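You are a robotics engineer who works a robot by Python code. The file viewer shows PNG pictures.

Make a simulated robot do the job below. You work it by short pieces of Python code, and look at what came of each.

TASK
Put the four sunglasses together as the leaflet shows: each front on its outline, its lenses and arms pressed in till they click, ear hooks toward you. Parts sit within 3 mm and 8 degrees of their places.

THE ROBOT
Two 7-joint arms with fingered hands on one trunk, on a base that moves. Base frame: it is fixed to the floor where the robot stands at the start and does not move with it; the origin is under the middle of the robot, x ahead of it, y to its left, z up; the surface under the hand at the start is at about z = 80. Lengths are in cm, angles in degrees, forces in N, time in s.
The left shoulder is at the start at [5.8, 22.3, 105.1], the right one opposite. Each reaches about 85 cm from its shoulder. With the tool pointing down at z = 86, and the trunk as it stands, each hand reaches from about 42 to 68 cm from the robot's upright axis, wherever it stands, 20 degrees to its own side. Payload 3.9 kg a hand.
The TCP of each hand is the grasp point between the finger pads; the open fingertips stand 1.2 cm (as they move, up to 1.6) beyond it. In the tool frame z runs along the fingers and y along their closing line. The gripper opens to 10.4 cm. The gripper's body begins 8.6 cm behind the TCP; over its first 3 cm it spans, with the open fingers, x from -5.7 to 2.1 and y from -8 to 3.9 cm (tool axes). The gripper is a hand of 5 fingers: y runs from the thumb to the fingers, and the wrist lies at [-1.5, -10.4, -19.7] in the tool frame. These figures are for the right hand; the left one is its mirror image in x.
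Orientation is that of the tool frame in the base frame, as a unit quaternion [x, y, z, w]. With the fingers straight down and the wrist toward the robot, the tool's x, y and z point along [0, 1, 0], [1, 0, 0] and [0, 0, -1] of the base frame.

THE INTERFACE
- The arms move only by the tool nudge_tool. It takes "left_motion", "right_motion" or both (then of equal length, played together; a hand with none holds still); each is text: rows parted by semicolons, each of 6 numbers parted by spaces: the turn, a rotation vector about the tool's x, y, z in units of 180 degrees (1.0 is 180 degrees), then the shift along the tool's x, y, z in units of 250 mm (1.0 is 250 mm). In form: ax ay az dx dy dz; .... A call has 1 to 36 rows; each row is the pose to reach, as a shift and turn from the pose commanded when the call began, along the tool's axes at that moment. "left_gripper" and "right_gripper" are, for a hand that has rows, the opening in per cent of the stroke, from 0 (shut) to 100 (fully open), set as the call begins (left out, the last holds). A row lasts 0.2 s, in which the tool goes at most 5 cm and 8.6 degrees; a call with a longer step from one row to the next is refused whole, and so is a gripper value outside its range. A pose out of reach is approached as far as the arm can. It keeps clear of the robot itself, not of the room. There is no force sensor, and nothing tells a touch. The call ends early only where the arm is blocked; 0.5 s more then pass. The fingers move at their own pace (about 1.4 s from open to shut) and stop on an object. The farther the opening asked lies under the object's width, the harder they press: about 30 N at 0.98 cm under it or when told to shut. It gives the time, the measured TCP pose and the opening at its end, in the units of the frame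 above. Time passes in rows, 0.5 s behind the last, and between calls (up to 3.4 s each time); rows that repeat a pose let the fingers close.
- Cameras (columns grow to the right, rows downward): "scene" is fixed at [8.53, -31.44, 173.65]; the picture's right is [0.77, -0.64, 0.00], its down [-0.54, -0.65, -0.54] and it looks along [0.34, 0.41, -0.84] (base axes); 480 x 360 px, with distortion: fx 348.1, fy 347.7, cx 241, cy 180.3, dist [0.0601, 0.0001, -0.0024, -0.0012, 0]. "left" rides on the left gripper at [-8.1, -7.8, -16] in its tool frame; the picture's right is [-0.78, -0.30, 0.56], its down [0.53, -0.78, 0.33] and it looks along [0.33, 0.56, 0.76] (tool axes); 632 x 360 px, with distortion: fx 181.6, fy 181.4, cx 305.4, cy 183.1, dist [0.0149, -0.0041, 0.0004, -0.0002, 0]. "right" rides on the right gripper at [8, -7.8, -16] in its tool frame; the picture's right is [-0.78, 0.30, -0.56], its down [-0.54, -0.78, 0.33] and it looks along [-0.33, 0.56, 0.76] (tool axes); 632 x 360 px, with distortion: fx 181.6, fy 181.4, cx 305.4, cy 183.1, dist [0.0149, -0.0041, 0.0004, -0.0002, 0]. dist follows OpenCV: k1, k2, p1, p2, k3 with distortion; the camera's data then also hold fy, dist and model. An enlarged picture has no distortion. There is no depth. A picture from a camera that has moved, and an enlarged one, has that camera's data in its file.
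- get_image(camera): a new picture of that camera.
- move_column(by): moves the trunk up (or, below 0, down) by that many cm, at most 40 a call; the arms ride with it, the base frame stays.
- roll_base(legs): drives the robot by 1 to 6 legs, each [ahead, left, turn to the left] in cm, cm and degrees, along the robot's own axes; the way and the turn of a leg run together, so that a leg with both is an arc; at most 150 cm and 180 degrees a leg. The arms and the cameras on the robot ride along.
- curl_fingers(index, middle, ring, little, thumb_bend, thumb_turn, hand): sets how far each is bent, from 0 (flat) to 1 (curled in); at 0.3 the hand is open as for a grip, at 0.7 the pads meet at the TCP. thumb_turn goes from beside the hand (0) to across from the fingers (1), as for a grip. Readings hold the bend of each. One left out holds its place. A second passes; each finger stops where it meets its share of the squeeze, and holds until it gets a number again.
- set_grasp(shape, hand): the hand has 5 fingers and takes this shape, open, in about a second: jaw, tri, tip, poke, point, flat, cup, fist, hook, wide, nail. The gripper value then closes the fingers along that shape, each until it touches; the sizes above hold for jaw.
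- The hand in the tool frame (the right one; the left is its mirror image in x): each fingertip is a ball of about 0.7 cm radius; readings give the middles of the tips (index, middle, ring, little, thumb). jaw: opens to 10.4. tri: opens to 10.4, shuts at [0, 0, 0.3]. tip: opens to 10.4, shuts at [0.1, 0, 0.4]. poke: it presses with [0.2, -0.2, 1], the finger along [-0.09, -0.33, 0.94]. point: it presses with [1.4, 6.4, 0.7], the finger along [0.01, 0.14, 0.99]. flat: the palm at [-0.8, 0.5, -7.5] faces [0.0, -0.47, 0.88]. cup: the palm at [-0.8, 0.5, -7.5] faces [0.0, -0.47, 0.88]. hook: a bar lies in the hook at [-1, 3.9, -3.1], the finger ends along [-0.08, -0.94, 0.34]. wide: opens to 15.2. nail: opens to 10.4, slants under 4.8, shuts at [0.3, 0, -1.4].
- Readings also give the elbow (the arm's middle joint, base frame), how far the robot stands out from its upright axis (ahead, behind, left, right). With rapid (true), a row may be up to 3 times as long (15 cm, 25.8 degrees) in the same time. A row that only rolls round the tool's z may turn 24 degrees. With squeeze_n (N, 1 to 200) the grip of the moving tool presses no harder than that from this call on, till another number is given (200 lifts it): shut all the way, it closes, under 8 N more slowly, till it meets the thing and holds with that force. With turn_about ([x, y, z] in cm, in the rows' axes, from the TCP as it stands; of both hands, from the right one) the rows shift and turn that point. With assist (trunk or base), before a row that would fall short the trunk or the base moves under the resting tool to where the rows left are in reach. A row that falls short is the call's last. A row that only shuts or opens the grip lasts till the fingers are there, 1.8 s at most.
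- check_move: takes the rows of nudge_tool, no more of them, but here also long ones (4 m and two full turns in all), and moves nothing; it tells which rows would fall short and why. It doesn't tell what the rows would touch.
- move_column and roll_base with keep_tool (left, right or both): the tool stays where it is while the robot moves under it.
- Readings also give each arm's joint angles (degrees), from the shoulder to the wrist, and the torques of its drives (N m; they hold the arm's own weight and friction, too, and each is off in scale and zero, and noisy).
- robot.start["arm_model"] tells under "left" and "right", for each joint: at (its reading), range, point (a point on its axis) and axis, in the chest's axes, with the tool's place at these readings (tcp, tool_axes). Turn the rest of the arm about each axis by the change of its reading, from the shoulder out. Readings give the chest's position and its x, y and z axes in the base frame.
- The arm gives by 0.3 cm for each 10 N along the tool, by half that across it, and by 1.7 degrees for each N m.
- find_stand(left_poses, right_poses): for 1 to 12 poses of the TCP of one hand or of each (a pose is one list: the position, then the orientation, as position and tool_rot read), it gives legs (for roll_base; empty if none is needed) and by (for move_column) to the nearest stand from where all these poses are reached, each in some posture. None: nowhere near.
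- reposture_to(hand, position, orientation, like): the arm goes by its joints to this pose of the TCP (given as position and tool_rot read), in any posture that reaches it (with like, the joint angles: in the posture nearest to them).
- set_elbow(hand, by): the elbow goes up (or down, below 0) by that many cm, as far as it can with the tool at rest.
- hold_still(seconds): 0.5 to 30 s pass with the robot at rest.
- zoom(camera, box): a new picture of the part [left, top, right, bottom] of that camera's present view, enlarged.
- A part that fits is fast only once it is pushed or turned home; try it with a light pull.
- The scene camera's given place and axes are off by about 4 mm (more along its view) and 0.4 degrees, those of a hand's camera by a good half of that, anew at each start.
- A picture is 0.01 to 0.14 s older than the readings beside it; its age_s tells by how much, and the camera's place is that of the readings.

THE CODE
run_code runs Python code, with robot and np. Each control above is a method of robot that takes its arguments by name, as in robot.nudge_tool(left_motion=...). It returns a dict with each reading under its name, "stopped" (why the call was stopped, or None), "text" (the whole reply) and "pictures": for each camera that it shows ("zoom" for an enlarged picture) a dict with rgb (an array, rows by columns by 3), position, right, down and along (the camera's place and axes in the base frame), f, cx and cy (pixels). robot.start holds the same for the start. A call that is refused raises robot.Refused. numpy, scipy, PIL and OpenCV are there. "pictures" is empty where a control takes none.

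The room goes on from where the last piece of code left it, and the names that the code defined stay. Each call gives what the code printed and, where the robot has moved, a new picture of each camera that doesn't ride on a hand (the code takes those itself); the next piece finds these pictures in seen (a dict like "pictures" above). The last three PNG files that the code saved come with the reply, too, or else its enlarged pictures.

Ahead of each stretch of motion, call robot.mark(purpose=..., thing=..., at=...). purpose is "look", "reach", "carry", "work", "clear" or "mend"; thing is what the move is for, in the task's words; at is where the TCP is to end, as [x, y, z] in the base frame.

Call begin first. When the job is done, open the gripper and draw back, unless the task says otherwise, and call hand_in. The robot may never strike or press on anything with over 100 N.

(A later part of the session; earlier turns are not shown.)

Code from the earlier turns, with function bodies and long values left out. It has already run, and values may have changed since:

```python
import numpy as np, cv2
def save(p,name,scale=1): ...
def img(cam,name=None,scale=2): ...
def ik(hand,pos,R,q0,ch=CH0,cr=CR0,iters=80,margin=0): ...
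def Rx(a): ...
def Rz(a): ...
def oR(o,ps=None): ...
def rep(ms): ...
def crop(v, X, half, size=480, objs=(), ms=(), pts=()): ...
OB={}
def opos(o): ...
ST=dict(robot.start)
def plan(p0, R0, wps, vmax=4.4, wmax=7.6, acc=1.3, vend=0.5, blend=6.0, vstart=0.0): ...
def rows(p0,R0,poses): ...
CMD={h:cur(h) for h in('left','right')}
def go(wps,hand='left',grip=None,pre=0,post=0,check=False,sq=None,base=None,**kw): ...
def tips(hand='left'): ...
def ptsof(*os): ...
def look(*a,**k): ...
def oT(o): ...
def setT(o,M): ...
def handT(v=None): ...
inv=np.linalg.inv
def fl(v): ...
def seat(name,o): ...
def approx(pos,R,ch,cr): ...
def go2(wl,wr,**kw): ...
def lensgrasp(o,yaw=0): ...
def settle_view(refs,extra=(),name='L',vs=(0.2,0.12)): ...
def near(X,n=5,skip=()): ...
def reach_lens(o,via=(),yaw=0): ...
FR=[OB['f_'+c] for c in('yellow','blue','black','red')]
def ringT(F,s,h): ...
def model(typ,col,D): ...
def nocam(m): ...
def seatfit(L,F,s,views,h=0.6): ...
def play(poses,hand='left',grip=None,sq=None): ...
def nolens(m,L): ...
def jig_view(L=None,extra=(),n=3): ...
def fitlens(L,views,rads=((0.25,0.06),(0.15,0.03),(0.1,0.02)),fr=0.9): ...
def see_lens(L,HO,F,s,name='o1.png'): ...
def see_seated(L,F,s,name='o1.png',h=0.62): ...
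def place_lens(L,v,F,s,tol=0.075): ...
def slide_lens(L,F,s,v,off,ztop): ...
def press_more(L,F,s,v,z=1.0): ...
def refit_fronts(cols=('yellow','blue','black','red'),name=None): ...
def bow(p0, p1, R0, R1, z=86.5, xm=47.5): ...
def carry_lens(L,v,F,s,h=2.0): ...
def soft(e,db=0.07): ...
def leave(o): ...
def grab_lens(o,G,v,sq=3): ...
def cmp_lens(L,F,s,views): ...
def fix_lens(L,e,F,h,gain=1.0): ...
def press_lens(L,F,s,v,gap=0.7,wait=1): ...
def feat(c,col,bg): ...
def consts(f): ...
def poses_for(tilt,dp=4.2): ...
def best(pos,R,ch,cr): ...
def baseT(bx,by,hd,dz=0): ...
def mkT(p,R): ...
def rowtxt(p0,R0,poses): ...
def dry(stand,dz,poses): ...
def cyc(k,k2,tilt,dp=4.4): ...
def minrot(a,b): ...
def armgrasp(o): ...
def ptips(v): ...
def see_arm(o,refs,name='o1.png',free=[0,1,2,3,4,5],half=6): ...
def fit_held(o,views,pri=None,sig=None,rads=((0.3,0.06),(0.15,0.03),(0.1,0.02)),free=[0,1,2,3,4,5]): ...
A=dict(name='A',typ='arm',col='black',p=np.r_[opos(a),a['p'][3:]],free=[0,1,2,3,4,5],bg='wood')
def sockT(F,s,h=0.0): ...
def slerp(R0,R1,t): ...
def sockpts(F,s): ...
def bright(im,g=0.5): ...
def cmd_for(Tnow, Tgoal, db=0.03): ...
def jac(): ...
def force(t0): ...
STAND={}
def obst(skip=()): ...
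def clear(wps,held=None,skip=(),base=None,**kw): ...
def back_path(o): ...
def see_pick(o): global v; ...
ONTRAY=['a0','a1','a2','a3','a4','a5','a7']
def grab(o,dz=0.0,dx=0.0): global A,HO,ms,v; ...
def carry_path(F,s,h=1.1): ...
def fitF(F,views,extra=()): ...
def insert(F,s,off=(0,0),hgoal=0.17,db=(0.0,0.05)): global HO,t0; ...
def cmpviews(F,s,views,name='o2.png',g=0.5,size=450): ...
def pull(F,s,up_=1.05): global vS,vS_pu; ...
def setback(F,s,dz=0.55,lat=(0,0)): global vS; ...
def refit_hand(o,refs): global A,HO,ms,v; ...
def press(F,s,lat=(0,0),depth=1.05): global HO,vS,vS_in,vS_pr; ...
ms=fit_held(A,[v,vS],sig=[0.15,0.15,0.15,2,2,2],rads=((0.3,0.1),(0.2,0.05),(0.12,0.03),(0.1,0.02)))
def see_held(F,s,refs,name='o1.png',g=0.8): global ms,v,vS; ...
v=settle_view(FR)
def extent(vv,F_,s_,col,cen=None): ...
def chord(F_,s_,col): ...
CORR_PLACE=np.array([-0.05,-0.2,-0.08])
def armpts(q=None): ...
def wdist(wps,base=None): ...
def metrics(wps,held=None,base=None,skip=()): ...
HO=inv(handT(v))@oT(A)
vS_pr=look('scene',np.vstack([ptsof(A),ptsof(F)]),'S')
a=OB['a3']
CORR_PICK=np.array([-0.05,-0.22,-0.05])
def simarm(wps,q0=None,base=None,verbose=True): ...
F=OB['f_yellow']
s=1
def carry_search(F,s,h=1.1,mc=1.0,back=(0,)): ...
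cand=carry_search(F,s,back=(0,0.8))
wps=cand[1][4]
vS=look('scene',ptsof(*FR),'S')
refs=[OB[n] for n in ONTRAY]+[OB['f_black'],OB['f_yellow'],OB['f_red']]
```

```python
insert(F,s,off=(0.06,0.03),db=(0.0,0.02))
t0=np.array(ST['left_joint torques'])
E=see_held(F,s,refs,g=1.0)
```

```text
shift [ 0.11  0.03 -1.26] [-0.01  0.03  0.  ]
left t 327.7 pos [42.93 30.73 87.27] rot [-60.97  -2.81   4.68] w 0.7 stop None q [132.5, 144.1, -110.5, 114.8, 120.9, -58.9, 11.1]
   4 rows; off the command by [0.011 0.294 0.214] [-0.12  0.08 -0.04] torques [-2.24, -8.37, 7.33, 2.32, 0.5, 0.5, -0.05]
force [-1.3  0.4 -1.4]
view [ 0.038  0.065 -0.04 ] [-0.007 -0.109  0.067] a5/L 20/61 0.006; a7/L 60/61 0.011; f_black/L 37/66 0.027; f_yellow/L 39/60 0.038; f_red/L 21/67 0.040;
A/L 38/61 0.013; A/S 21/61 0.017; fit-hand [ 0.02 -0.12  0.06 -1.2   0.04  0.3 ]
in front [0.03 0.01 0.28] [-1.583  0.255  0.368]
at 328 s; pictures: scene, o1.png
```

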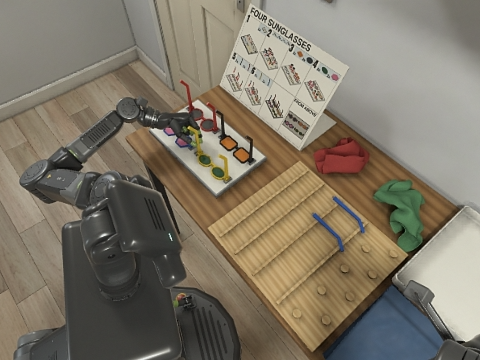

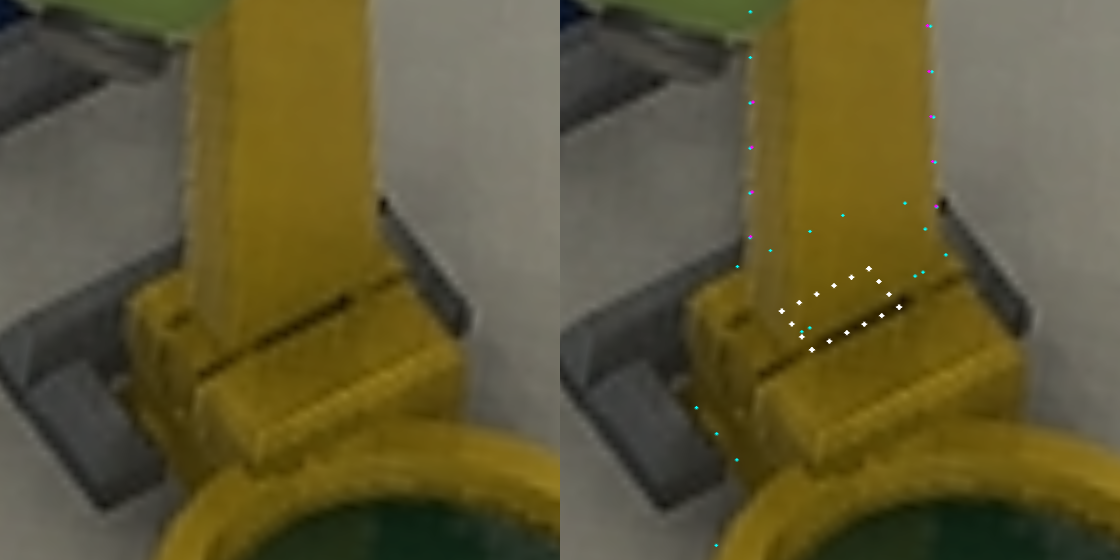

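```python
press(F,s,lat=(-0.06,-0.08),depth=1.3); cmpviews(F,s,[vS_in,vS_pr],g=1.0)
```

```text
left t 329.2 pos [42.78 30.62 86.49] rot [-61.33  -3.15   4.51] w 0.65 stop None q [125.2, 142.1, -112.6, 114.3, 128.0, -52.1, 4.3]
   5 rows; off the command by [-0.079  0.264  0.734] [-0.47 -0.3  -0.02] torques [-4.84, -4.91, 1.9, 0.78, -1.56, -0.72, -0.4]
force [ -3.    0.3 -12.6]
at 329 s; pictures: scene, o2.png
```

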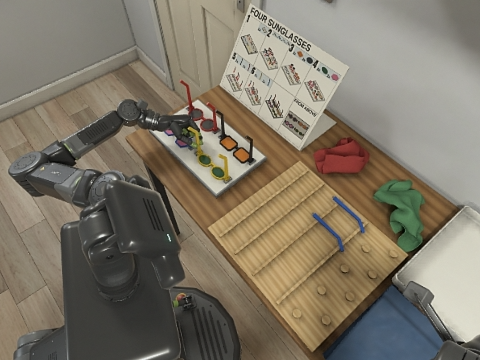

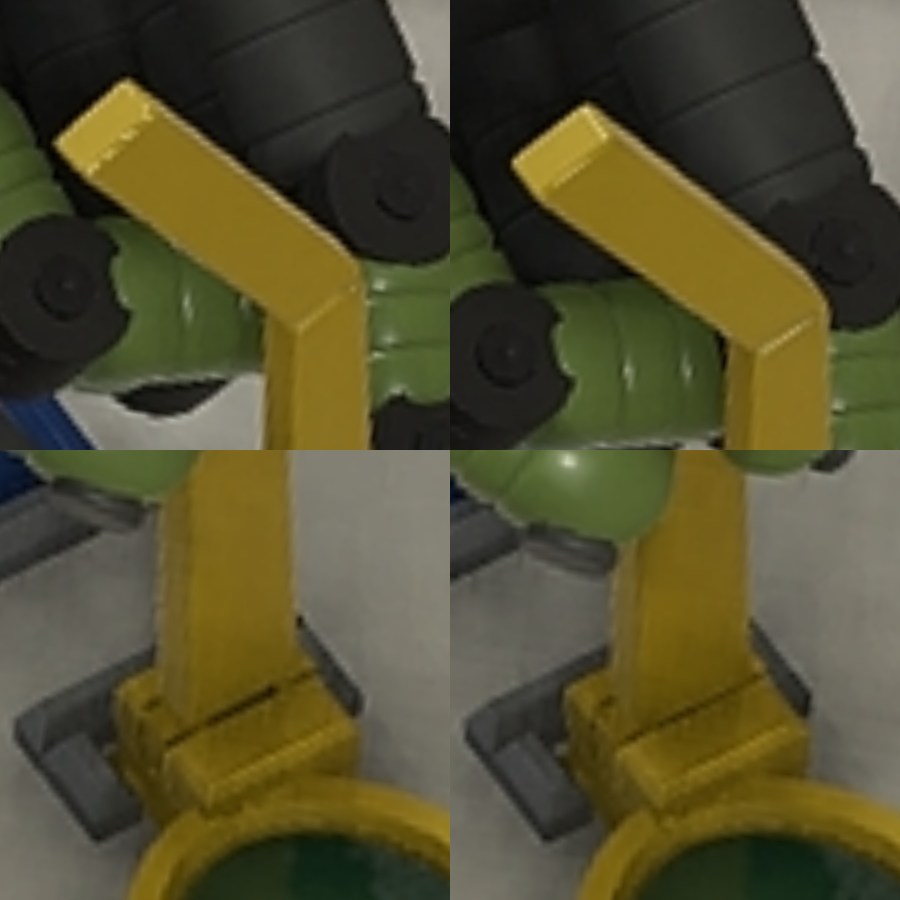

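```python
pull(F,s,up_=1.2)
```

```text
left t 330.3 pos [42.81 30.57 87.08] rot [-61.08  -2.72   4.76] w 0.58 stop None q [124.1, 141.7, -111.0, 115.2, 127.9, -52.2, 5.8]
   3 rows; off the command by [-0.049  0.214  0.124] [-0.24  0.18 -0.01] torques [-2.1, -7.24, 9.12, 1.69, 0.9, 0.79, 0.0]
force [-2.7  4.2  4.4]
at 330 s; pictures: scene, o1.png
```

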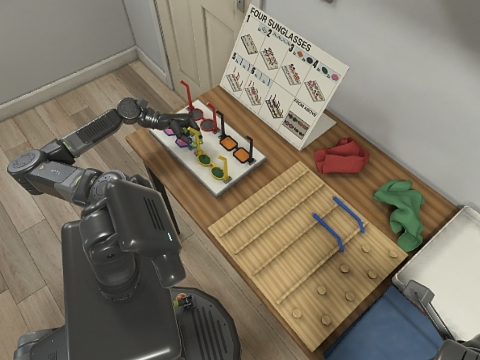

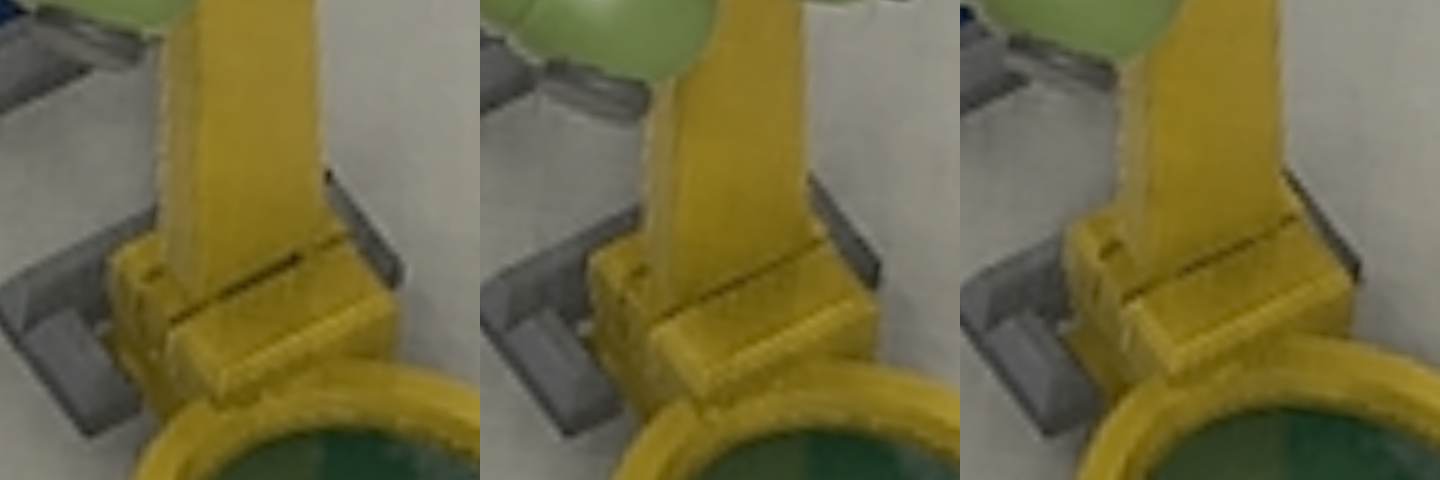

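```python
setback(F,s,dz=0.45,lat=(-0.04,0))
STAND['y1']=sockT(F,-1,0.1); STAND['y2']=sockT(F,s,0.1); SH=armpts()[0][1]
def back_search(a):
    G=armgrasp(a); pg,Rg=G[:3,3]+CORR_PICK,G[:3,:3]; p0,R0=CMD['left']; res=[]
    for dx in (-0.8,0):
      for dy,z2 in ((4.5,100.5),(6,101)):
        for t2 in (0.1,0.2):
          for yw in (0,-8):
            for x3,y3,z3,t3 in ((50,14,103,0.55),(52,14,102.5,0.6),(48,14,103,0.5)):
                w=[(p0+[dx/2,2.8,1.5],R0,2.5),(np.array([p0[0]+dx,p0[1]+dy,z2]),slerp(R0,Rg,t2)),(np.array([p0[0]+1.5,p0[1]-3,102.5]),Rz(yw)@slerp(R0,Rg,0.32)),(np.array([x3,y3,z3]),Rz(yw)@slerp(R0,Rg,t3)),(pg+[0,0.5,5.5],Rg),(pg,Rg,1.6)]
                cl,low,wd=metrics(w)
                res.append((len(cl),float(round(cl[3:].min(),1)),float(round(wd.min(),1)),(dx,dy,t2,yw,x3,z3),w))
    return sorted(res,key=lambda r:(-min(r[2],27),-min(r[1],2.4),r[0]))[:3]
a=OB['a7']; CORR_PICK=np.array([-0.1,-0.25,-0.02])
cand=back_search(a)
for r in cand: print(r[:4]); go(r[4],check=True)
clear(cand[0][4]); q=simarm(cand[0][4])
```

```text
left t 331.1 pos [42.82 30.43 86.67] rot [-61.03  -2.89   4.85] w 0.58 stop None q [124.3, 142.0, -111.7, 115.1, 127.8, -51.9, 5.3]
   2 rows; off the command by [0.001 0.074 0.164] [-0.19  0.09  0.14] torques [-2.27, -6.89, 6.8, 1.85, 0.44, 0.17, -0.15]
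force [-3.   1.9  0.1]
(23, 2.4, 29.6, (-0.8, 4.5, 0.1, 0, 50, 103))
23 rows: every row is in reach
left fingertips at the last pose, as now bent (base frame): [[65.0, -13.7, 82.0], [63.6, -16.0, 87.9], [63.4, -14.9, 89.4], [63.1, -14.1, 90.4], [63.1, -13.7, 82.2]]
(23, 2.4, 30.3, (-0.8, 4.5, 0.1, 0, 52, 102.5))
23 rows: every row is in reach
left fingertips at the last pose, as now bent (base frame): [[65.0, -13.7, 82.0], [63.6, -16.0, 87.9], [63.4, -14.9, 89.4], [63.1, -14.1, 90.4], [63.1, -13.7, 82.2]]
(23, 2.4, 28.5, (-0.8, 4.5, 0.1, 0, 48, 103))
23 rows: every row is in reach
left fingertips at the last pose, as now bent (base frame): [[65.0, -13.7, 82.0], [63.6, -16.0, 87.9], [63.4, -14.9, 89.4], [63.1, -14.1, 90.4], [63.1, -13.7, 82.2]]
clear [ 0.8  1.   1.9  2.4  2.3  3.5  4.2  5.8  6.6  5.3  5.2  6.5  7.5  9.1 12.1 15.8 19.8 23.6 26.4 28.2 28.9 29.1 29.3]
low [ 83.6  84.3  86.2  89.9  94.5  98.5 100.6 101.2 101.5 101.6 100.8  99.2  97.3  95.4  93.4  91.5  89.6  88.1  86.8  85.4  83.8  82.2  81.2]
elbow [(1, 45, 94), (1, 45, 95), (1, 45, 96), (1, 46, 98), (2, 47, 101), (3, 47, 103), (5, 48, 106), (9, 49, 108), (16, 49, 109), (25, 47, 107), (34, 41, 104), (39, 37, 102), (41, 33, 103), (43, 29, 103), (45, 24, 104), (46, 20, 103), (46, 15, 103), (45, 11, 103), (45, 8, 103), (44, 7, 103), (44, 7, 102), (44, 7, 101), (44, 6, 101)]
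arm clear [14.4 14.7 15.3 17.  19.7 20.4 19.5 19.1 18.6 15.6  7.9  2.  -0.3  0.6  3.   1.9  1.5  2.9  4.3  4.7  4.6  4.4  4.3]
end q [  90.9    7.3  -85.8   62.5   34.4 -103.3   61.8] err 0.01
at 331 s; pictures: scene, o1.png
```

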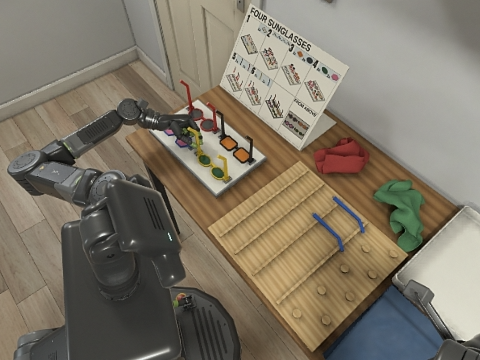

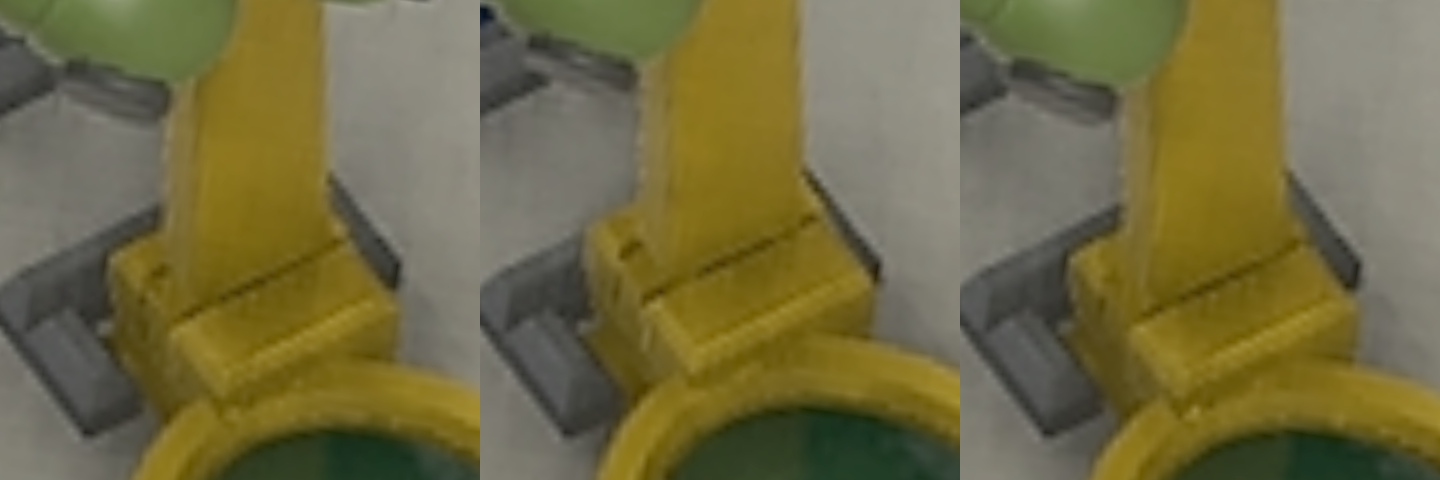

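```python
def simclear(wps,q0=None,dzc=0):
    p0,R0=CMD['left']; q=np.array(ST['left_joint angles'],float) if q0 is None else np.array(q0,float)
    cr=np.array(ST['chest axes']).T; ch=np.array(ST['chest position'])+[0,0,dzc]; O=obst(); out=[]
    for p,R in plan(p0,R0,wps):
        q,e,P=ik('left',p,R,q,ch,cr,iters=15,margin=0)
        S=np.vstack([P[2]+np.linspace(0,1,8)[:,None]*(P[3]-P[2]),P[3]+np.linspace(0,1,10)[:,None]*(P[5]-P[3])])
        r=np.r_[np.full(7,5.5),6.8,6.8,np.full(9,4.8)]
        out.append((np.linalg.norm(S[:,None]-O[None],axis=2)-r[:,None]-0.5).min())
    return float(round(min(out),1)),float(round(out[-1],1)),len(out)
G=armgrasp(a); pg,Rg=G[:3,3]+CORR_PICK,G[:3,:3]; p0,R0=CMD['left']; res=[]
for x3 in (45,48,53):
  for y3 in (4,-4):
    for z3 in (102,106):
      for t3 in (0.55,0.8):
        w=[(p0+[-0.4,2.8,1.5],R0,2.5),(np.array([p0[0]-0.8,p0[1]+4.5,100.5]),slerp(R0,Rg,0.1)),(np.array([p0[0]+1.0,p0[1]-3,103]),slerp(R0,Rg,0.25)),(np.array([x3,y3,z3]),slerp(R0,Rg,t3)),(pg+[0,0.5,5.5],Rg),(pg,Rg,1.6)]
        cl,low,wd=metrics(w)
        res.append(((x3,y3,z3,t3),float(round(wd.min(),1)),simclear(w),w)); print(res[-1][:3])
```

```text
((45, 4, 102, 0.55), 25.1, (2.7, 5.4, 23))
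((45, 4, 102, 0.8), 25.7, (7.6, 7.9, 25))
((45, 4, 106, 0.55), 26.7, (4.6, 5.8, 24))
((45, 4, 106, 0.8), 27.1, (8.4, 8.4, 25))
((45, -4, 102, 0.55), 24.7, (0.9, 5.9, 24))
((45, -4, 102, 0.8), 25.3, (5.6, 8.2, 24))
((45, -4, 106, 0.55), 26.0, (2.9, 6.3, 25))
((45, -4, 106, 0.8), 26.5, (6.9, 8.6, 25))
((48, 4, 102, 0.55), 26.7, (0.8, 4.9, 23))
((48, 4, 102, 0.8), 27.0, (6.3, 7.3, 24))
((48, 4, 106, 0.55), 28.0, (3.5, 5.2, 24))
((48, 4, 106, 0.8), 28.2, (7.6, 7.9, 25))
((48, -4, 102, 0.55), 26.0, (0.6, 5.2, 24))
((48, -4, 102, 0.8), 26.4, (4.4, 7.7, 24))
((48, -4, 106, 0.55), 27.1, (2.2, 5.6, 25))
((48, -4, 106, 0.8), 27.4, (5.7, 8.1, 25))
((53, 4, 102, 0.55), 29.0, (-1.1, 4.2, 23))
((53, 4, 102, 0.8), 28.9, (4.6, 6.1, 24))
((53, 4, 106, 0.55), 29.9, (1.4, 4.4, 24))
((53, 4, 106, 0.8), 29.8, (5.7, 6.7, 24))
((53, -4, 102, 0.55), 27.9, (-0.7, 4.3, 24))
((53, -4, 102, 0.8), 28.1, (3.1, 6.5, 24))
((53, -4, 106, 0.55), 28.8, (1.2, 4.7, 24))
((53, -4, 106, 0.8), 28.9, (4.1, 7.1, 24))
at 331 s; pictures: none, as the robot has not moved
```

```python
wps=[(p0+[-0.4,2.8,1.5],R0,2.5),(np.array([p0[0]-0.8,p0[1]+4.5,100.5]),slerp(R0,Rg,0.12)),(np.array([p0[0]+1.0,p0[1]-3,103]),slerp(R0,Rg,0.3)),(np.array([47,4,105]),slerp(R0,Rg,0.82)),(pg+[0,0.5,5.5],Rg),(pg,Rg,1.6)]
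cl=clear(wps); q=simarm(wps); sc=simclear(wps); print(sc)
txt=robot.check_move(left_motion=rows(p0,R0,plan(p0,R0,wps)))['text']; print(txt[:100])
assert 'every row' in txt and sc[0]>6.5 and min(cl[3:])>2
robot.mark(purpose='reach',thing='blue arm (first)',at=fl(wps[-1][0]))
go(wps,grip=2.8,pre=2)
see_pick(a)
```

```text
clear [ 0.8  1.   1.8  2.4  2.3  3.4  4.5  6.3  7.1  6.5  6.6  8.1 10.5 13.2 15.4 16.4 17.8 20.  22.8 25.4 27.3 28.4 28.9 29.1 29.3]
low [ 83.6  84.3  86.1  89.6  94.1  98.4 100.9 101.7 102.2 102.5 102.8 103.1 103.2 102.   99.8  97.3  94.9  92.4  90.1  88.3  86.7  85.2  83.7  82.2  81.2]
elbow [(1, 45, 94), (1, 45, 95), (1, 45, 96), (1, 46, 98), (2, 47, 101), (3, 47, 103), (5, 48, 106), (8, 49, 108), (13, 49, 110), (23, 47, 108), (34, 41, 105), (37, 38, 111), (39, 33, 115), (41, 28, 117), (42, 25, 117), (43, 22, 116), (44, 19, 115), (45, 16, 113), (45, 12, 112), (44, 9, 111), (44, 7, 110), (44, 7, 109), (44, 6, 108), (44, 6, 107), (44, 6, 107)]
arm clear [14.4 14.7 15.3 16.9 19.6 20.7 20.  20.  20.4 18.1  8.3  9.8 12.3 13.7 13.7 12.4 11.2 10.2  9.5  9.3  9.2  9.   8.7  8.3  8. ]
end q [ 102.8    5.9 -107.9   62.5   56.   -94.2   70.9] err 0.01
(8.1, 8.1, 25)
every row is in reach
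left fingertips at the last pose, as now bent (base frame): [[65.0, -13.7, 82.
left t 338.8 pos [ 64.12 -13.7   82.35] rot [30.17 -2.79  0.74] w 3.03 stop None q [107.9, 5.8, -115.6, 65.8, 63.2, -91.1, 74.6]
   27 rows; off the command by [0.009 0.248 0.017] [ 0.19 -0.16 -0.25]
view [ 0.024 -0.018 -0.098] [-0.102  0.01  -0.019] a7/L 52/61 0.009; a5/L 59/61 0.008;
hand-goal [-0.04 -0.04 -0.1 ] [ 0.036 -0.076 -0.068] tips [[2.05, -4.1, -0.09], [-2.25, -4.07, -0.15]] elbow [43.97, 5.4, 108.88]
at 339 s; pictures: scene, o1.png
```

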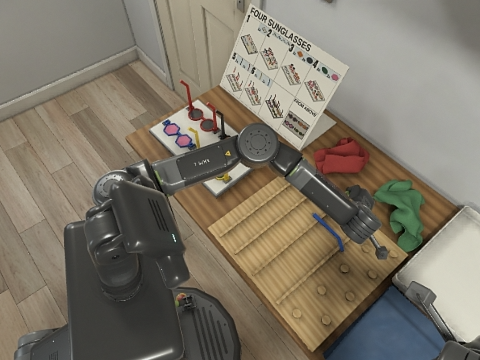

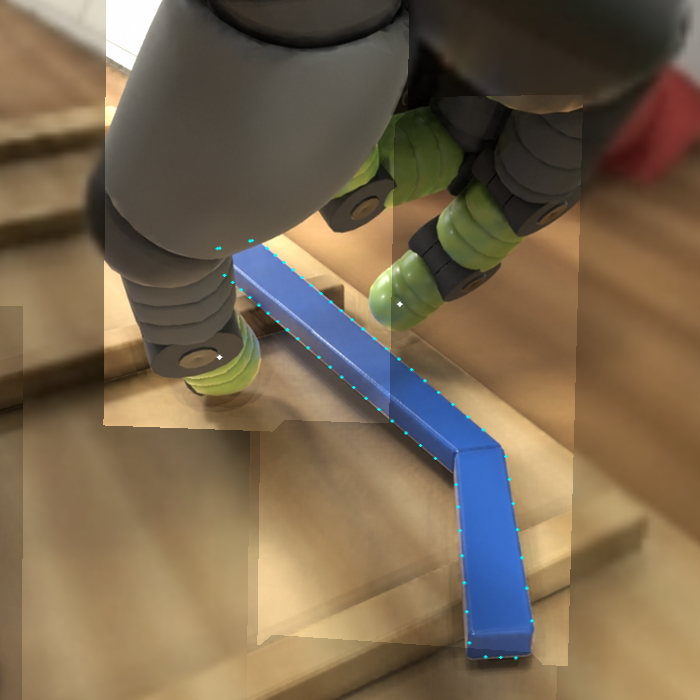

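```python
def grab(o,dz=0.0,dx=0.0):
    global A,HO,v,ms
    p0,R0=CMD['left']; p=p0+[dx,0,dz]
    play([(p,R0)]*(2 if np.hypot(dx,dz)<0.085 else 6),grip=0,sq=6)
    left=[OB[n] for n in ONTRAY if n!=o['name']]
    A=dict(name='A',typ='arm',col=o['col'],p=np.r_[opos(o),o['p'][3:]],free=[0,1,2,3,4,5],bg='wood')
    if left: v=settle_view(left,extra=[ptsof(A),tips()],vs=(0.12,0.08))
    else:
        v0=v; v=look('left',np.vstack([ptsof(A),tips()]),'L'); v['d']=v0['d'].copy()
    ms=fit_held(A,[v],sig=[0.2,0.08,0.08,1,3,2])
    print(rep(ms), np.round(A['p']-np.r_[opos(o),o['p'][3:]],2),'tips',np.round((ptips(v)-opos(A))@oR(A),2).tolist())
    HO=inv(handT(v))@oT(A)
    save(crop(v,opos(A)+[0,-7.4,0],7,size=700,objs=[A],ms=ms),'o1.png')
    ONTRAY.remove(o['name']); A['R0']=Rx(-90); A['bg']='white'; setT(A,handT(v)@HO)
grab(a,dz=0.14,dx=0.04); print(ST['left_fingertips'],ST['left_gripper_width'])
F=OB['f_blue']; s=-1; SH=armpts()[0][1]
vS=look('scene',ptsof(F),'S'); fitF(F,[vS])
save(np.hstack([bright(crop(vS,sockT(F,s_)[:3,3],1.8,size=560,objs=[F],pts=sockpts(F,s_)),0.7) for s_ in (-1,1)]),'o2.png')
p0,R0=CMD['left']; Ht=sockT(F,s,1.1)@inv(HO); pg,Rg=Ht[:3,3]+CORR_PLACE,Ht[:3,:3]; res=[]
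for xm in (48,52):
  for ym in (4,9):
    for t in (0.3,0.45):
      for t2 in (0.7,0.85):
        w=[(p0+[0,0,3.5],None,2.2),(np.array([xm,ym,104]),slerp(R0,Rg,t)),(np.array([pg[0]+1.5,27.5,104.5]),slerp(R0,Rg,t2)),(np.array([pg[0]-0.3,pg[1]+1.8,104]),Rg),(pg+[-0.3,0.6,5],Rg),(pg,Rg,1.8)]
        cl,low,wd=metrics(w,HO)
        res.append(((xm,ym,t,t2),float(round(cl.min(),1)),float(round(wd.min(),1)),simclear(w),w)); print(res[-1][:4])
```

```text
left t 340.5 pos [ 64.19 -13.81  82.45] rot [30.25 -2.71  0.9 ] w 0.66 stop None q [108.1, 5.9, -115.5, 65.8, 63.3, -91.2, 74.3]
   6 rows; off the command by [ 0.039  0.138 -0.023] [ 0.26 -0.12 -0.07] torques [16.03, 0.65, 6.36, -2.23, -0.63, -0.15, 0.03]
view [ 0.038  0.109 -0.005] [-0.024 -0.    -0.007] a5/L 60/61 0.009;
A/L 37/61 0.006; [-0.16  0.01 -0.03  0.13  0.48 -0.23] tips [[1.01, -4.11, 0.07], [-1.1, -4.08, 0.06]]
[[-0.16, 0.8, 0.38], [0.75, -0.25, -5.12], [2.5, -0.7, -5.88], [3.54, -0.76, -6.46], [-0.06, -1.3, 0.32]] 0.66
front f_blue/S 61/64 0.025; [-0.021 -0.013 -0.214] [41.69 41.17 81.8 ] 2.44
((48, 4, 0.3, 0.7), 3.0, 28.3, (10.0, 14.7, 24))
((48, 4, 0.3, 0.85), 3.0, 28.1, (10.0, 14.7, 24))
((48, 4, 0.45, 0.7), 3.0, 28.0, (10.0, 14.7, 24))
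((48, 4, 0.45, 0.85), 3.0, 27.8, (10.0, 14.7, 23))
((48, 9, 0.3, 0.7), 3.0, 28.7, (10.0, 14.7, 25))
((48, 9, 0.3, 0.85), 3.0, 28.6, (10.0, 14.7, 25))
((48, 9, 0.45, 0.7), 3.0, 28.5, (10.0, 14.7, 24))
((48, 9, 0.45, 0.85), 3.0, 28.5, (10.0, 14.7, 23))
((52, 4, 0.3, 0.7), 3.0, 29.8, (10.0, 14.7, 24))
((52, 4, 0.3, 0.85), 3.0, 29.8, (10.0, 14.7, 24))
((52, 4, 0.45, 0.7), 3.0, 29.8, (10.0, 14.7, 24))
((52, 4, 0.45, 0.85), 3.0, 29.7, (10.0, 14.7, 23))
((52, 9, 0.3, 0.7), 3.0, 30.4, (10.0, 14.7, 24))
((52, 9, 0.3, 0.85), 3.0, 30.5, (10.0, 14.7, 24))
((52, 9, 0.45, 0.7), 3.0, 30.5, (10.0, 14.7, 24))
((52, 9, 0.45, 0.85), 3.0, 30.5, (10.0, 14.7, 23))
at 341 s; pictures: scene, o1.png, o2.png
```

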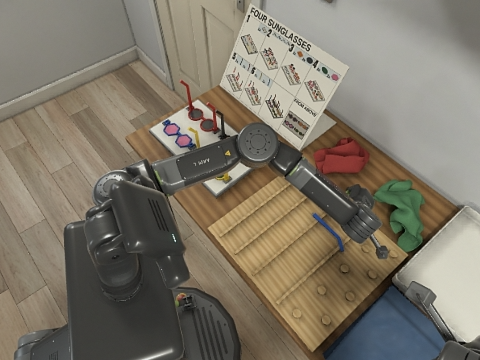

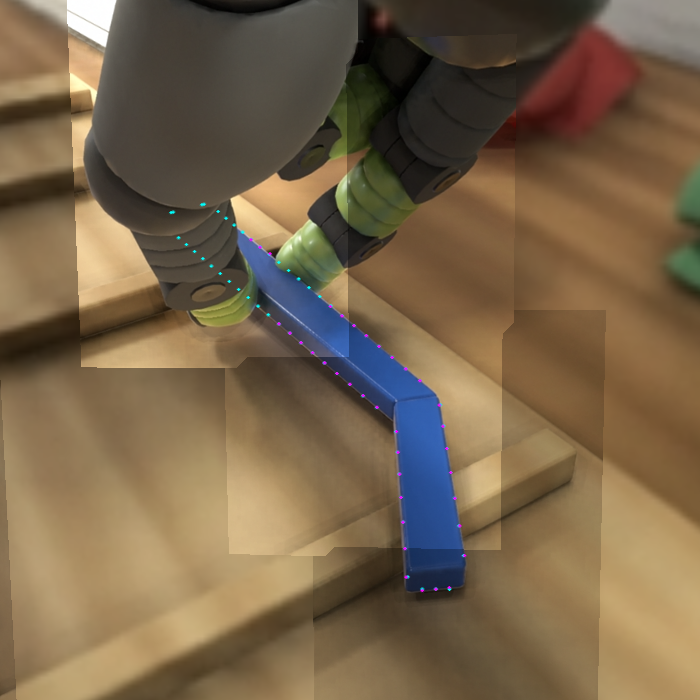

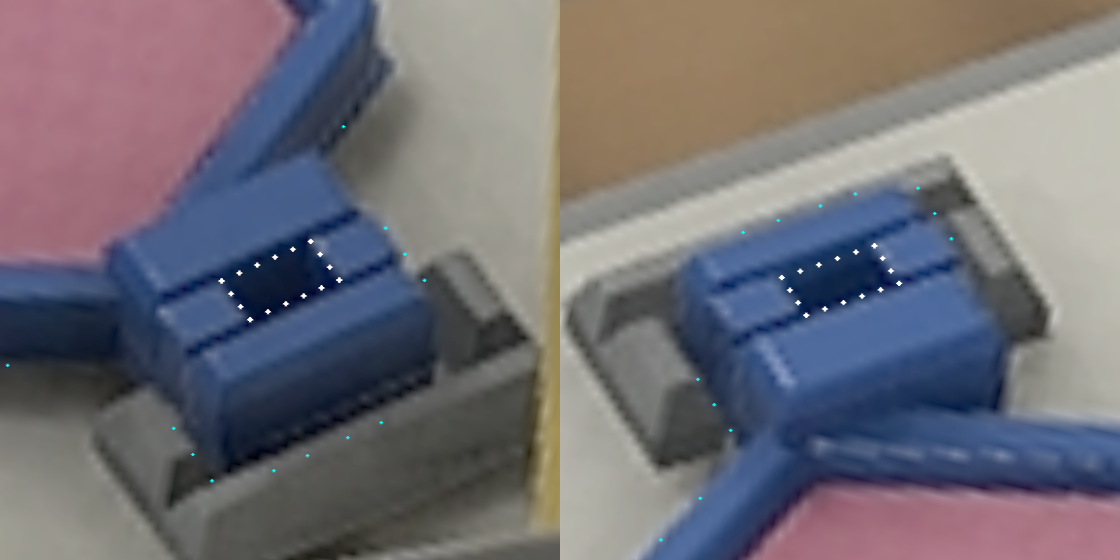

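```python
wps=res[-1][4]
txt=robot.check_move(left_motion=rows(p0,R0,plan(p0,R0,wps)))['text']; assert 'every row' in txt
robot.mark(purpose='carry',thing='blue arm (first)',at=fl((sockT(F,s,0.12)@inv(HO))[:3,3]))
go(wps); print(ST['left_elbow'],ST['left_fingertips'])
t0=np.array(ST['left_joint torques'])
img('left','l.png',1)
vS=look('scene',ptsof(*FR),'S')
for f_ in (OB['f_yellow'],OB['f_black']): fitF(f_,[vS])
refs=[OB[n] for n in ONTRAY]+[OB['f_black'],OB['f_yellow'],OB['f_red']]
E=see_held(F,s,refs,g=0.7)
```

```text
left t 346.3 pos [42.6  34.83 88.03] rot [-60.13  -2.04   5.44] w 0.63 stop None q [143.5, 145.0, -104.9, 107.8, 114.6, -74.4, 14.1]
   23 rows; off the command by [-0.083  0.144 -0.003] [-0.04  0.38 -0.12]
[3.75, 41.54, 86.79] [[-0.1, 0.71, 0.39], [0.83, -0.17, -5.91], [2.47, -0.51, -6.47], [3.67, -0.47, -7.05], [-0.06, -1.3, 0.32]]
front f_yellow/S 56/60 0.017; [-0.045 -0.02  -0.275] [42.56 23.49 81.8 ] 2.35
front f_black/S 60/66 0.022; [ 0.002 -0.002  0.013] [53.03 24.01 81.8 ] 2.54
view [0.08  0.205 0.073] [-0.016 -0.038 -0.139] a5/L 49/61 0.006; f_black/L 46/66 0.027; f_yellow/L 45/60 0.010; f_red/L 4/67 0.070;
A/L 38/61 0.014; A/S 20/61 0.023; fit-hand [-0.03  0.06  0.03  0.88  0.35 -0.49]
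in front [-0.1   0.21  1.12] [ 0.967  0.685 -0.74 ]
at 346 s; pictures: scene, l.png, o1.png
```

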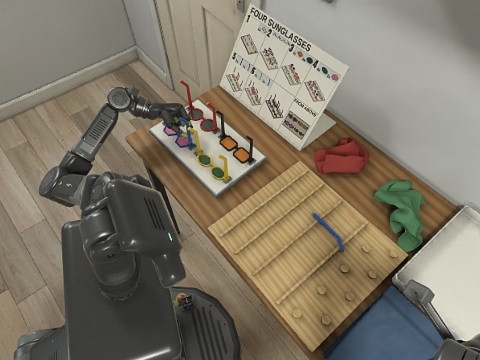

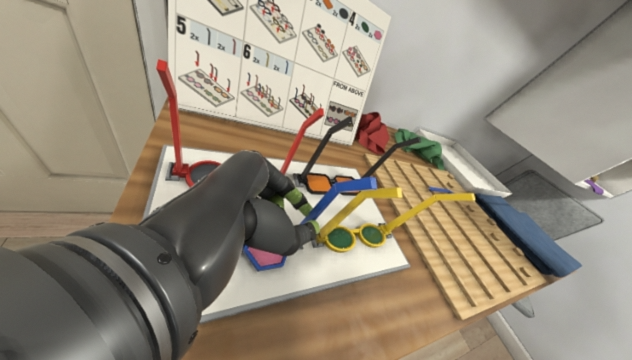

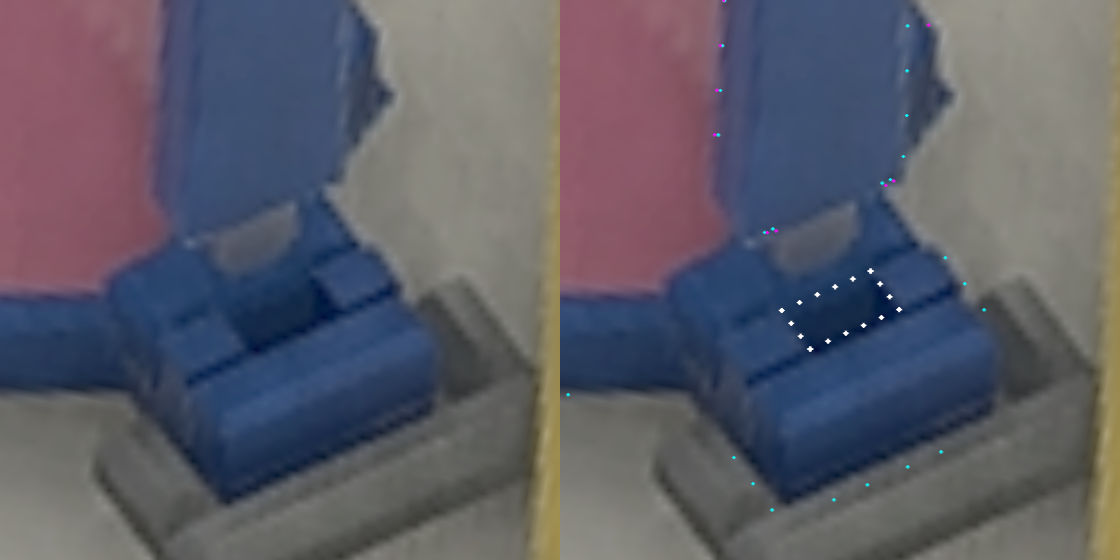

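```python
insert(F,s,off=(-0.02,0.0),db=(0.0,0.02))
t0=np.array(ST['left_joint torques'])
E=see_held(F,s,refs,g=0.7)
```

```text
shift [ 0.08 -0.21 -1.12] [ 0.03 -0.12  0.  ]
left t 347.5 pos [42.66 34.63 87.23] rot [-61.05  -3.74   5.78] w 0.63 stop None q [137.3, 145.1, -107.1, 108.1, 119.9, -67.1, 9.5]
   4 rows; off the command by [-0.056  0.063  0.147] [ 0.02 -0.18  0.24] torques [-1.7, -9.22, 7.29, 2.7, 0.7, 0.69, -0.04]
force [-1.4  0.9 -0.8]
view [ 0.066  0.215 -0.001] [-0.005 -0.109 -0.079] a5/L 32/61 0.006; f_black/L 42/66 0.022; f_yellow/L 43/60 0.009; f_red/L 5/67 0.010;
A/L 38/61 0.013; A/S 17/61 0.014; fit-hand [ 0.    0.06  0.02  0.66 -0.12 -0.17]
in front [ 0.02 -0.03  0.29] [ 0.544 -0.521  0.086]
at 348 s; pictures: scene, o1.png
```

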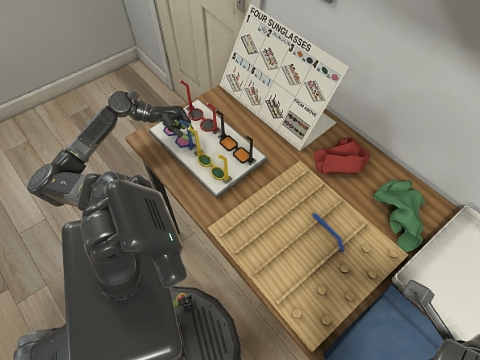

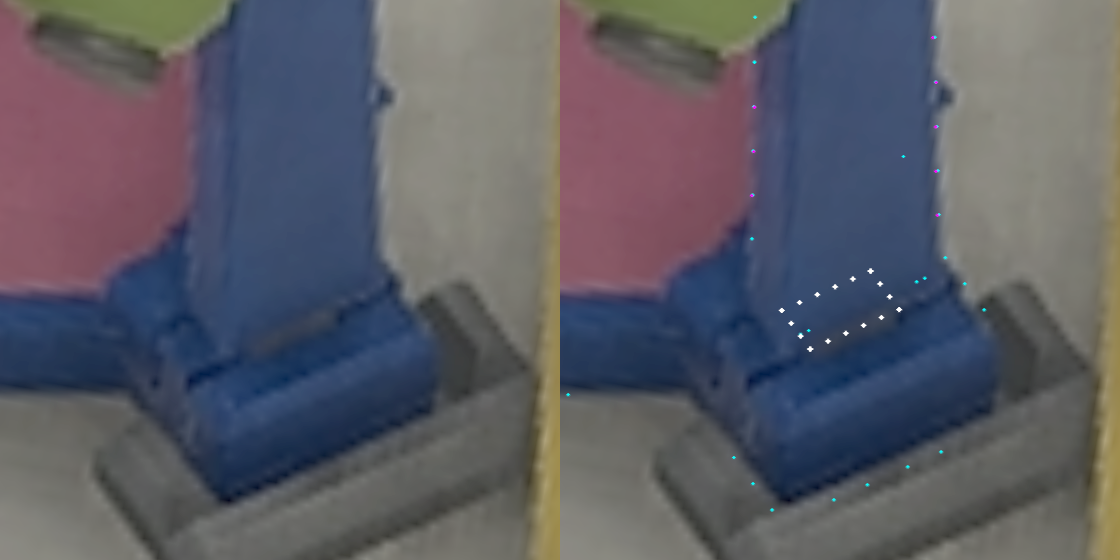

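```python
press(F,s,lat=(0.0,0.02),depth=1.35); cmpviews(F,s,[vS_in,vS_pr],g=0.7)
```

```text
left t 349.0 pos [42.64 34.77 86.53] rot [-61.27  -3.91   5.62] w 0.49 stop None q [131.4, 143.6, -109.5, 107.0, 125.7, -61.7, 4.0]
   5 rows; off the command by [-0.076  0.183  0.797] [-0.19 -0.41  0.19] torques [-4.44, -5.3, 2.39, 0.57, -1.69, -0.39, -0.37]
force [ -2.6   1.3 -12.9]
at 349 s; pictures: scene, o2.png
```

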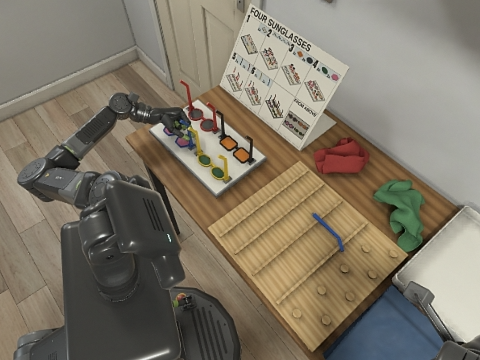

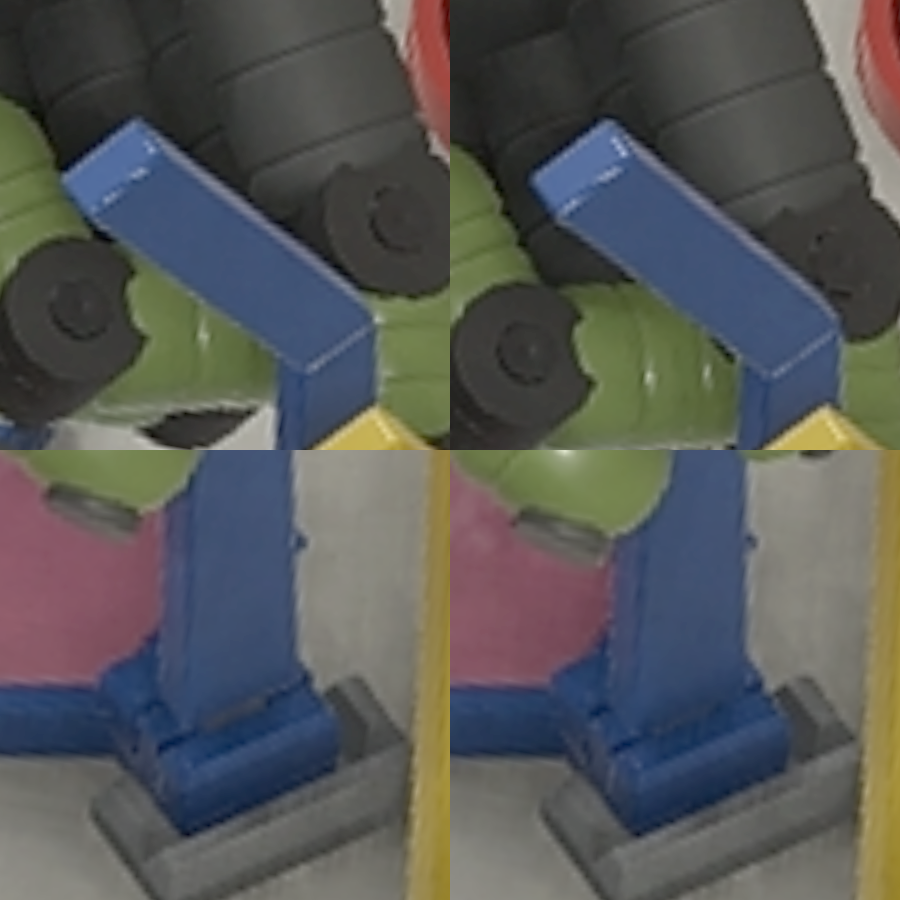

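```python
pull(F,s,up_=1.25)
```

```text
left t 350.0 pos [42.6  34.74 87.2 ] rot [-61.12  -3.49   5.78] w 0.47 stop None q [130.4, 143.3, -108.1, 107.8, 125.6, -61.7, 5.4]
   3 rows; off the command by [-0.116  0.153  0.217] [-0.06  0.02  0.12] torques [-2.53, -8.92, 8.71, 2.33, 0.97, 0.55, -0.02]
force [-3.4  2.7  2.8]
at 350 s; pictures: scene, o1.png
```

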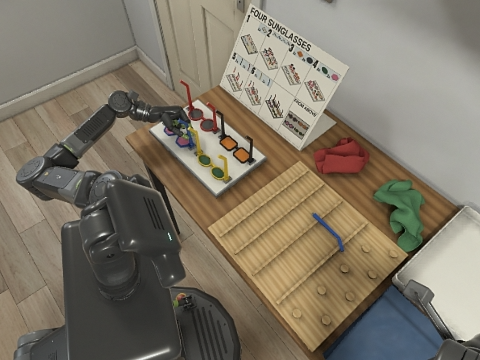

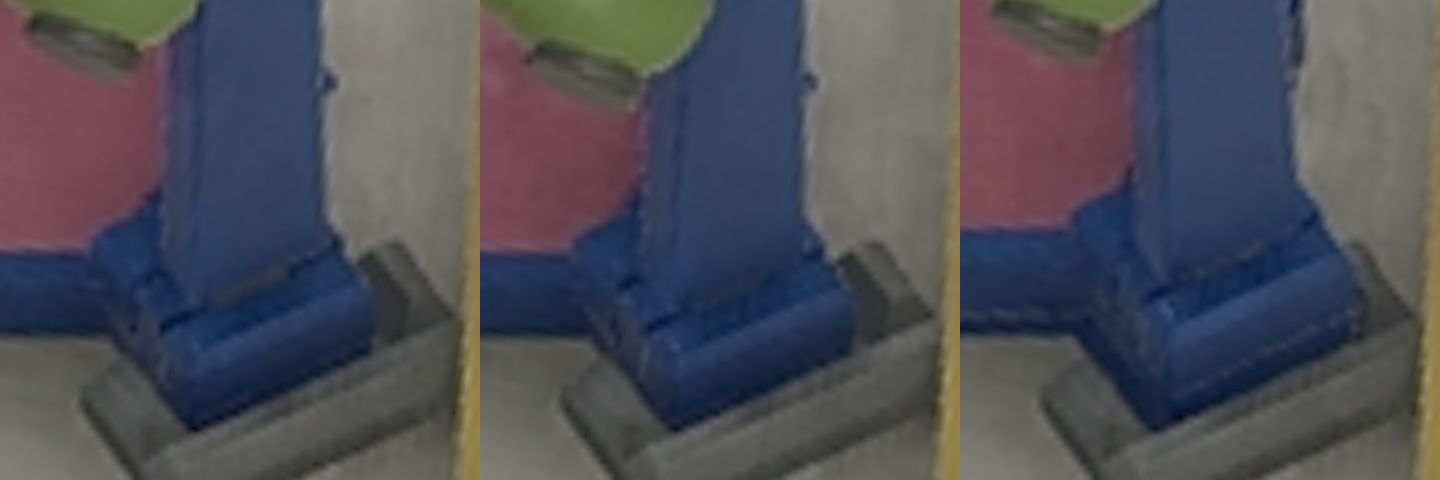

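```python
setback(F,s,dz=0.42,lat=(0.02,0))
STAND['b1']=sockT(F,s,0.1); SH=armpts()[0][1]
a=OB['a5']; CORR_PICK=np.array([-0.07,-0.25,0.02])
G=armgrasp(a); pg,Rg=G[:3,3]+CORR_PICK,G[:3,:3]; p0,R0=CMD['left']; res=[]
for x3 in (45,47):
  for y3 in (4,9):
    for t2 in (0.25,0.35):
      for t3 in (0.8,0.92):
        w=[(p0+[-0.4,2.8,1.5],R0,2.5),(np.array([p0[0]-0.8,p0[1]+4.5,100.5]),slerp(R0,Rg,0.12)),(np.array([p0[0]+1.0,p0[1]-3,103]),slerp(R0,Rg,t2)),(np.array([x3,y3,105.5]),slerp(R0,Rg,t3)),(pg+[0,0.5,5.5],Rg),(pg,Rg,1.6)]
        cl,low,wd=metrics(w)
        res.append(((x3,y3,t2,t3),float(round(cl[3:].min(),1)),float(round(wd.min(),1)),simclear(w),w)); print(res[-1][:4])
```

```text
left t 350.9 pos [42.65 34.72 86.85] rot [-61.05  -3.74   5.78] w 0.48 stop None q [130.7, 143.4, -108.8, 107.6, 125.6, -61.6, 4.9]
   2 rows; off the command by [-0.086  0.133  0.287] [ 0.02 -0.18  0.24] torques [-3.12, -7.43, 6.91, 1.7, 0.11, 0.23, -0.15]
force [-3.8  3.  -1.9]
((45, 4, 0.25, 0.8), 2.4, 26.9, (6.7, 9.0, 24))
((45, 4, 0.25, 0.92), 2.4, 27.0, (9.6, 10.4, 25))
((45, 4, 0.35, 0.8), 2.4, 27.0, (8.1, 9.3, 25))
((45, 4, 0.35, 0.92), 2.4, 27.0, (10.1, 10.9, 25))
((45, 9, 0.25, 0.8), 2.4, 27.3, (9.0, 9.4, 25))
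((45, 9, 0.25, 0.92), 2.4, 27.3, (9.7, 10.5, 26))
((45, 9, 0.35, 0.8), 2.4, 27.3, (9.5, 9.8, 25))
((45, 9, 0.35, 0.92), 2.4, 27.2, (10.2, 11.0, 26))
((47, 4, 0.25, 0.8), 2.4, 27.7, (6.1, 8.7, 24))
((47, 4, 0.25, 0.92), 2.4, 27.7, (8.6, 10.0, 25))
((47, 4, 0.35, 0.8), 2.4, 27.8, (7.1, 8.4, 25))
((47, 4, 0.35, 0.92), 2.4, 27.7, (9.2, 10.2, 25))
((47, 9, 0.25, 0.8), 2.4, 28.2, (7.9, 8.4, 25))
((47, 9, 0.25, 0.92), 2.4, 28.2, (8.8, 10.0, 26))
((47, 9, 0.35, 0.8), 2.4, 28.2, (8.5, 8.9, 25))
((47, 9, 0.35, 0.92), 2.4, 28.1, (9.4, 10.0, 26))
at 351 s; pictures: scene, o1.png
```

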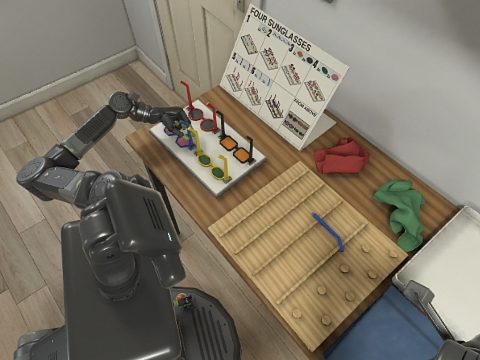

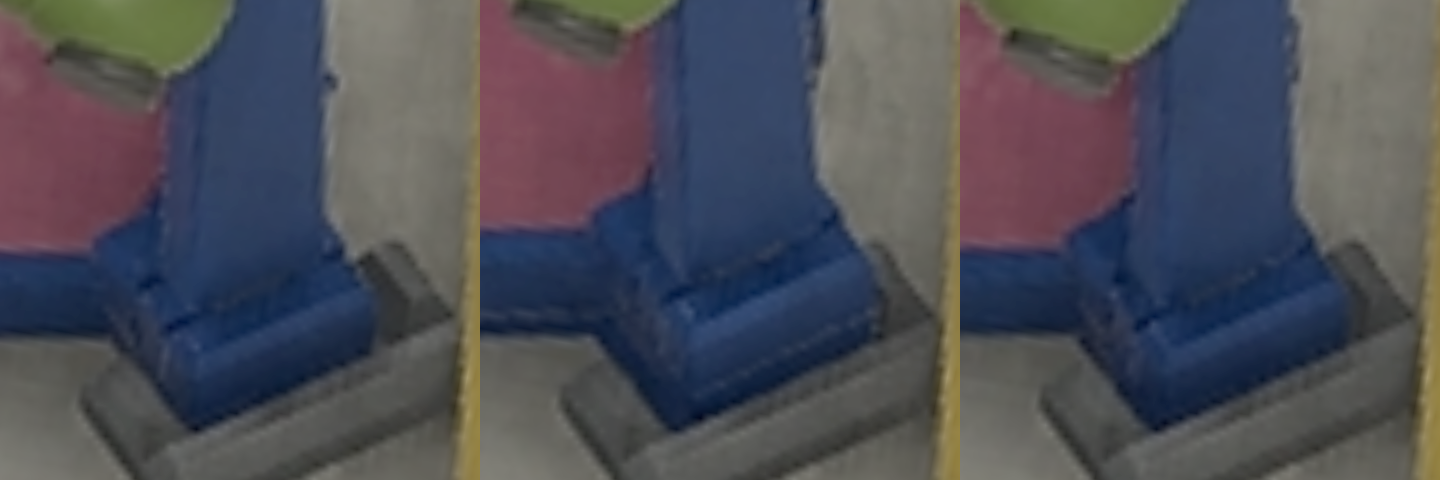

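```python
wps=[r for r in res if r[0]==(47,4,0.35,0.92)][0][4]
txt=robot.check_move(left_motion=rows(p0,R0,plan(p0,R0,wps)))['text']; print(txt[:200]); assert 'every row' in txt
robot.mark(purpose='reach',thing='blue arm (second)',at=fl(wps[-1][0]))
go(wps,grip=2.8,pre=2)
see_pick(a)
```

```text
every row is in reach
left fingertips at the last pose, as now bent (base frame): [[56.1, -13.6, 82.1], [54.9, -16.0, 88.0], [54.6, -14.8, 89.3], [54.4, -14.1, 90.4], [54.2, -13.7, 82.2]]
left t 358.6 pos [ 55.26 -13.74  82.62] rot [29.84 -2.62  1.15] w 2.54 stop None q [115.8, 4.2, -121.6, 84.6, 73.2, -94.4, 91.1]
   27 rows; off the command by [-0.04   0.199  0.247] [-0.16 -0.1   0.12]
view [-0.004 -0.091 -0.062] [-0.009 -0.016  0.003] a5/L 51/61 0.009;
hand-goal [-0.11 -0.15  0.2 ] [0.01  0.131 0.238] tips [[2.15, -4.08, 0.22], [-2.32, -4.19, 0.1]] elbow [42.87, 4.92, 113.26]
at 359 s; pictures: scene, o1.png
```

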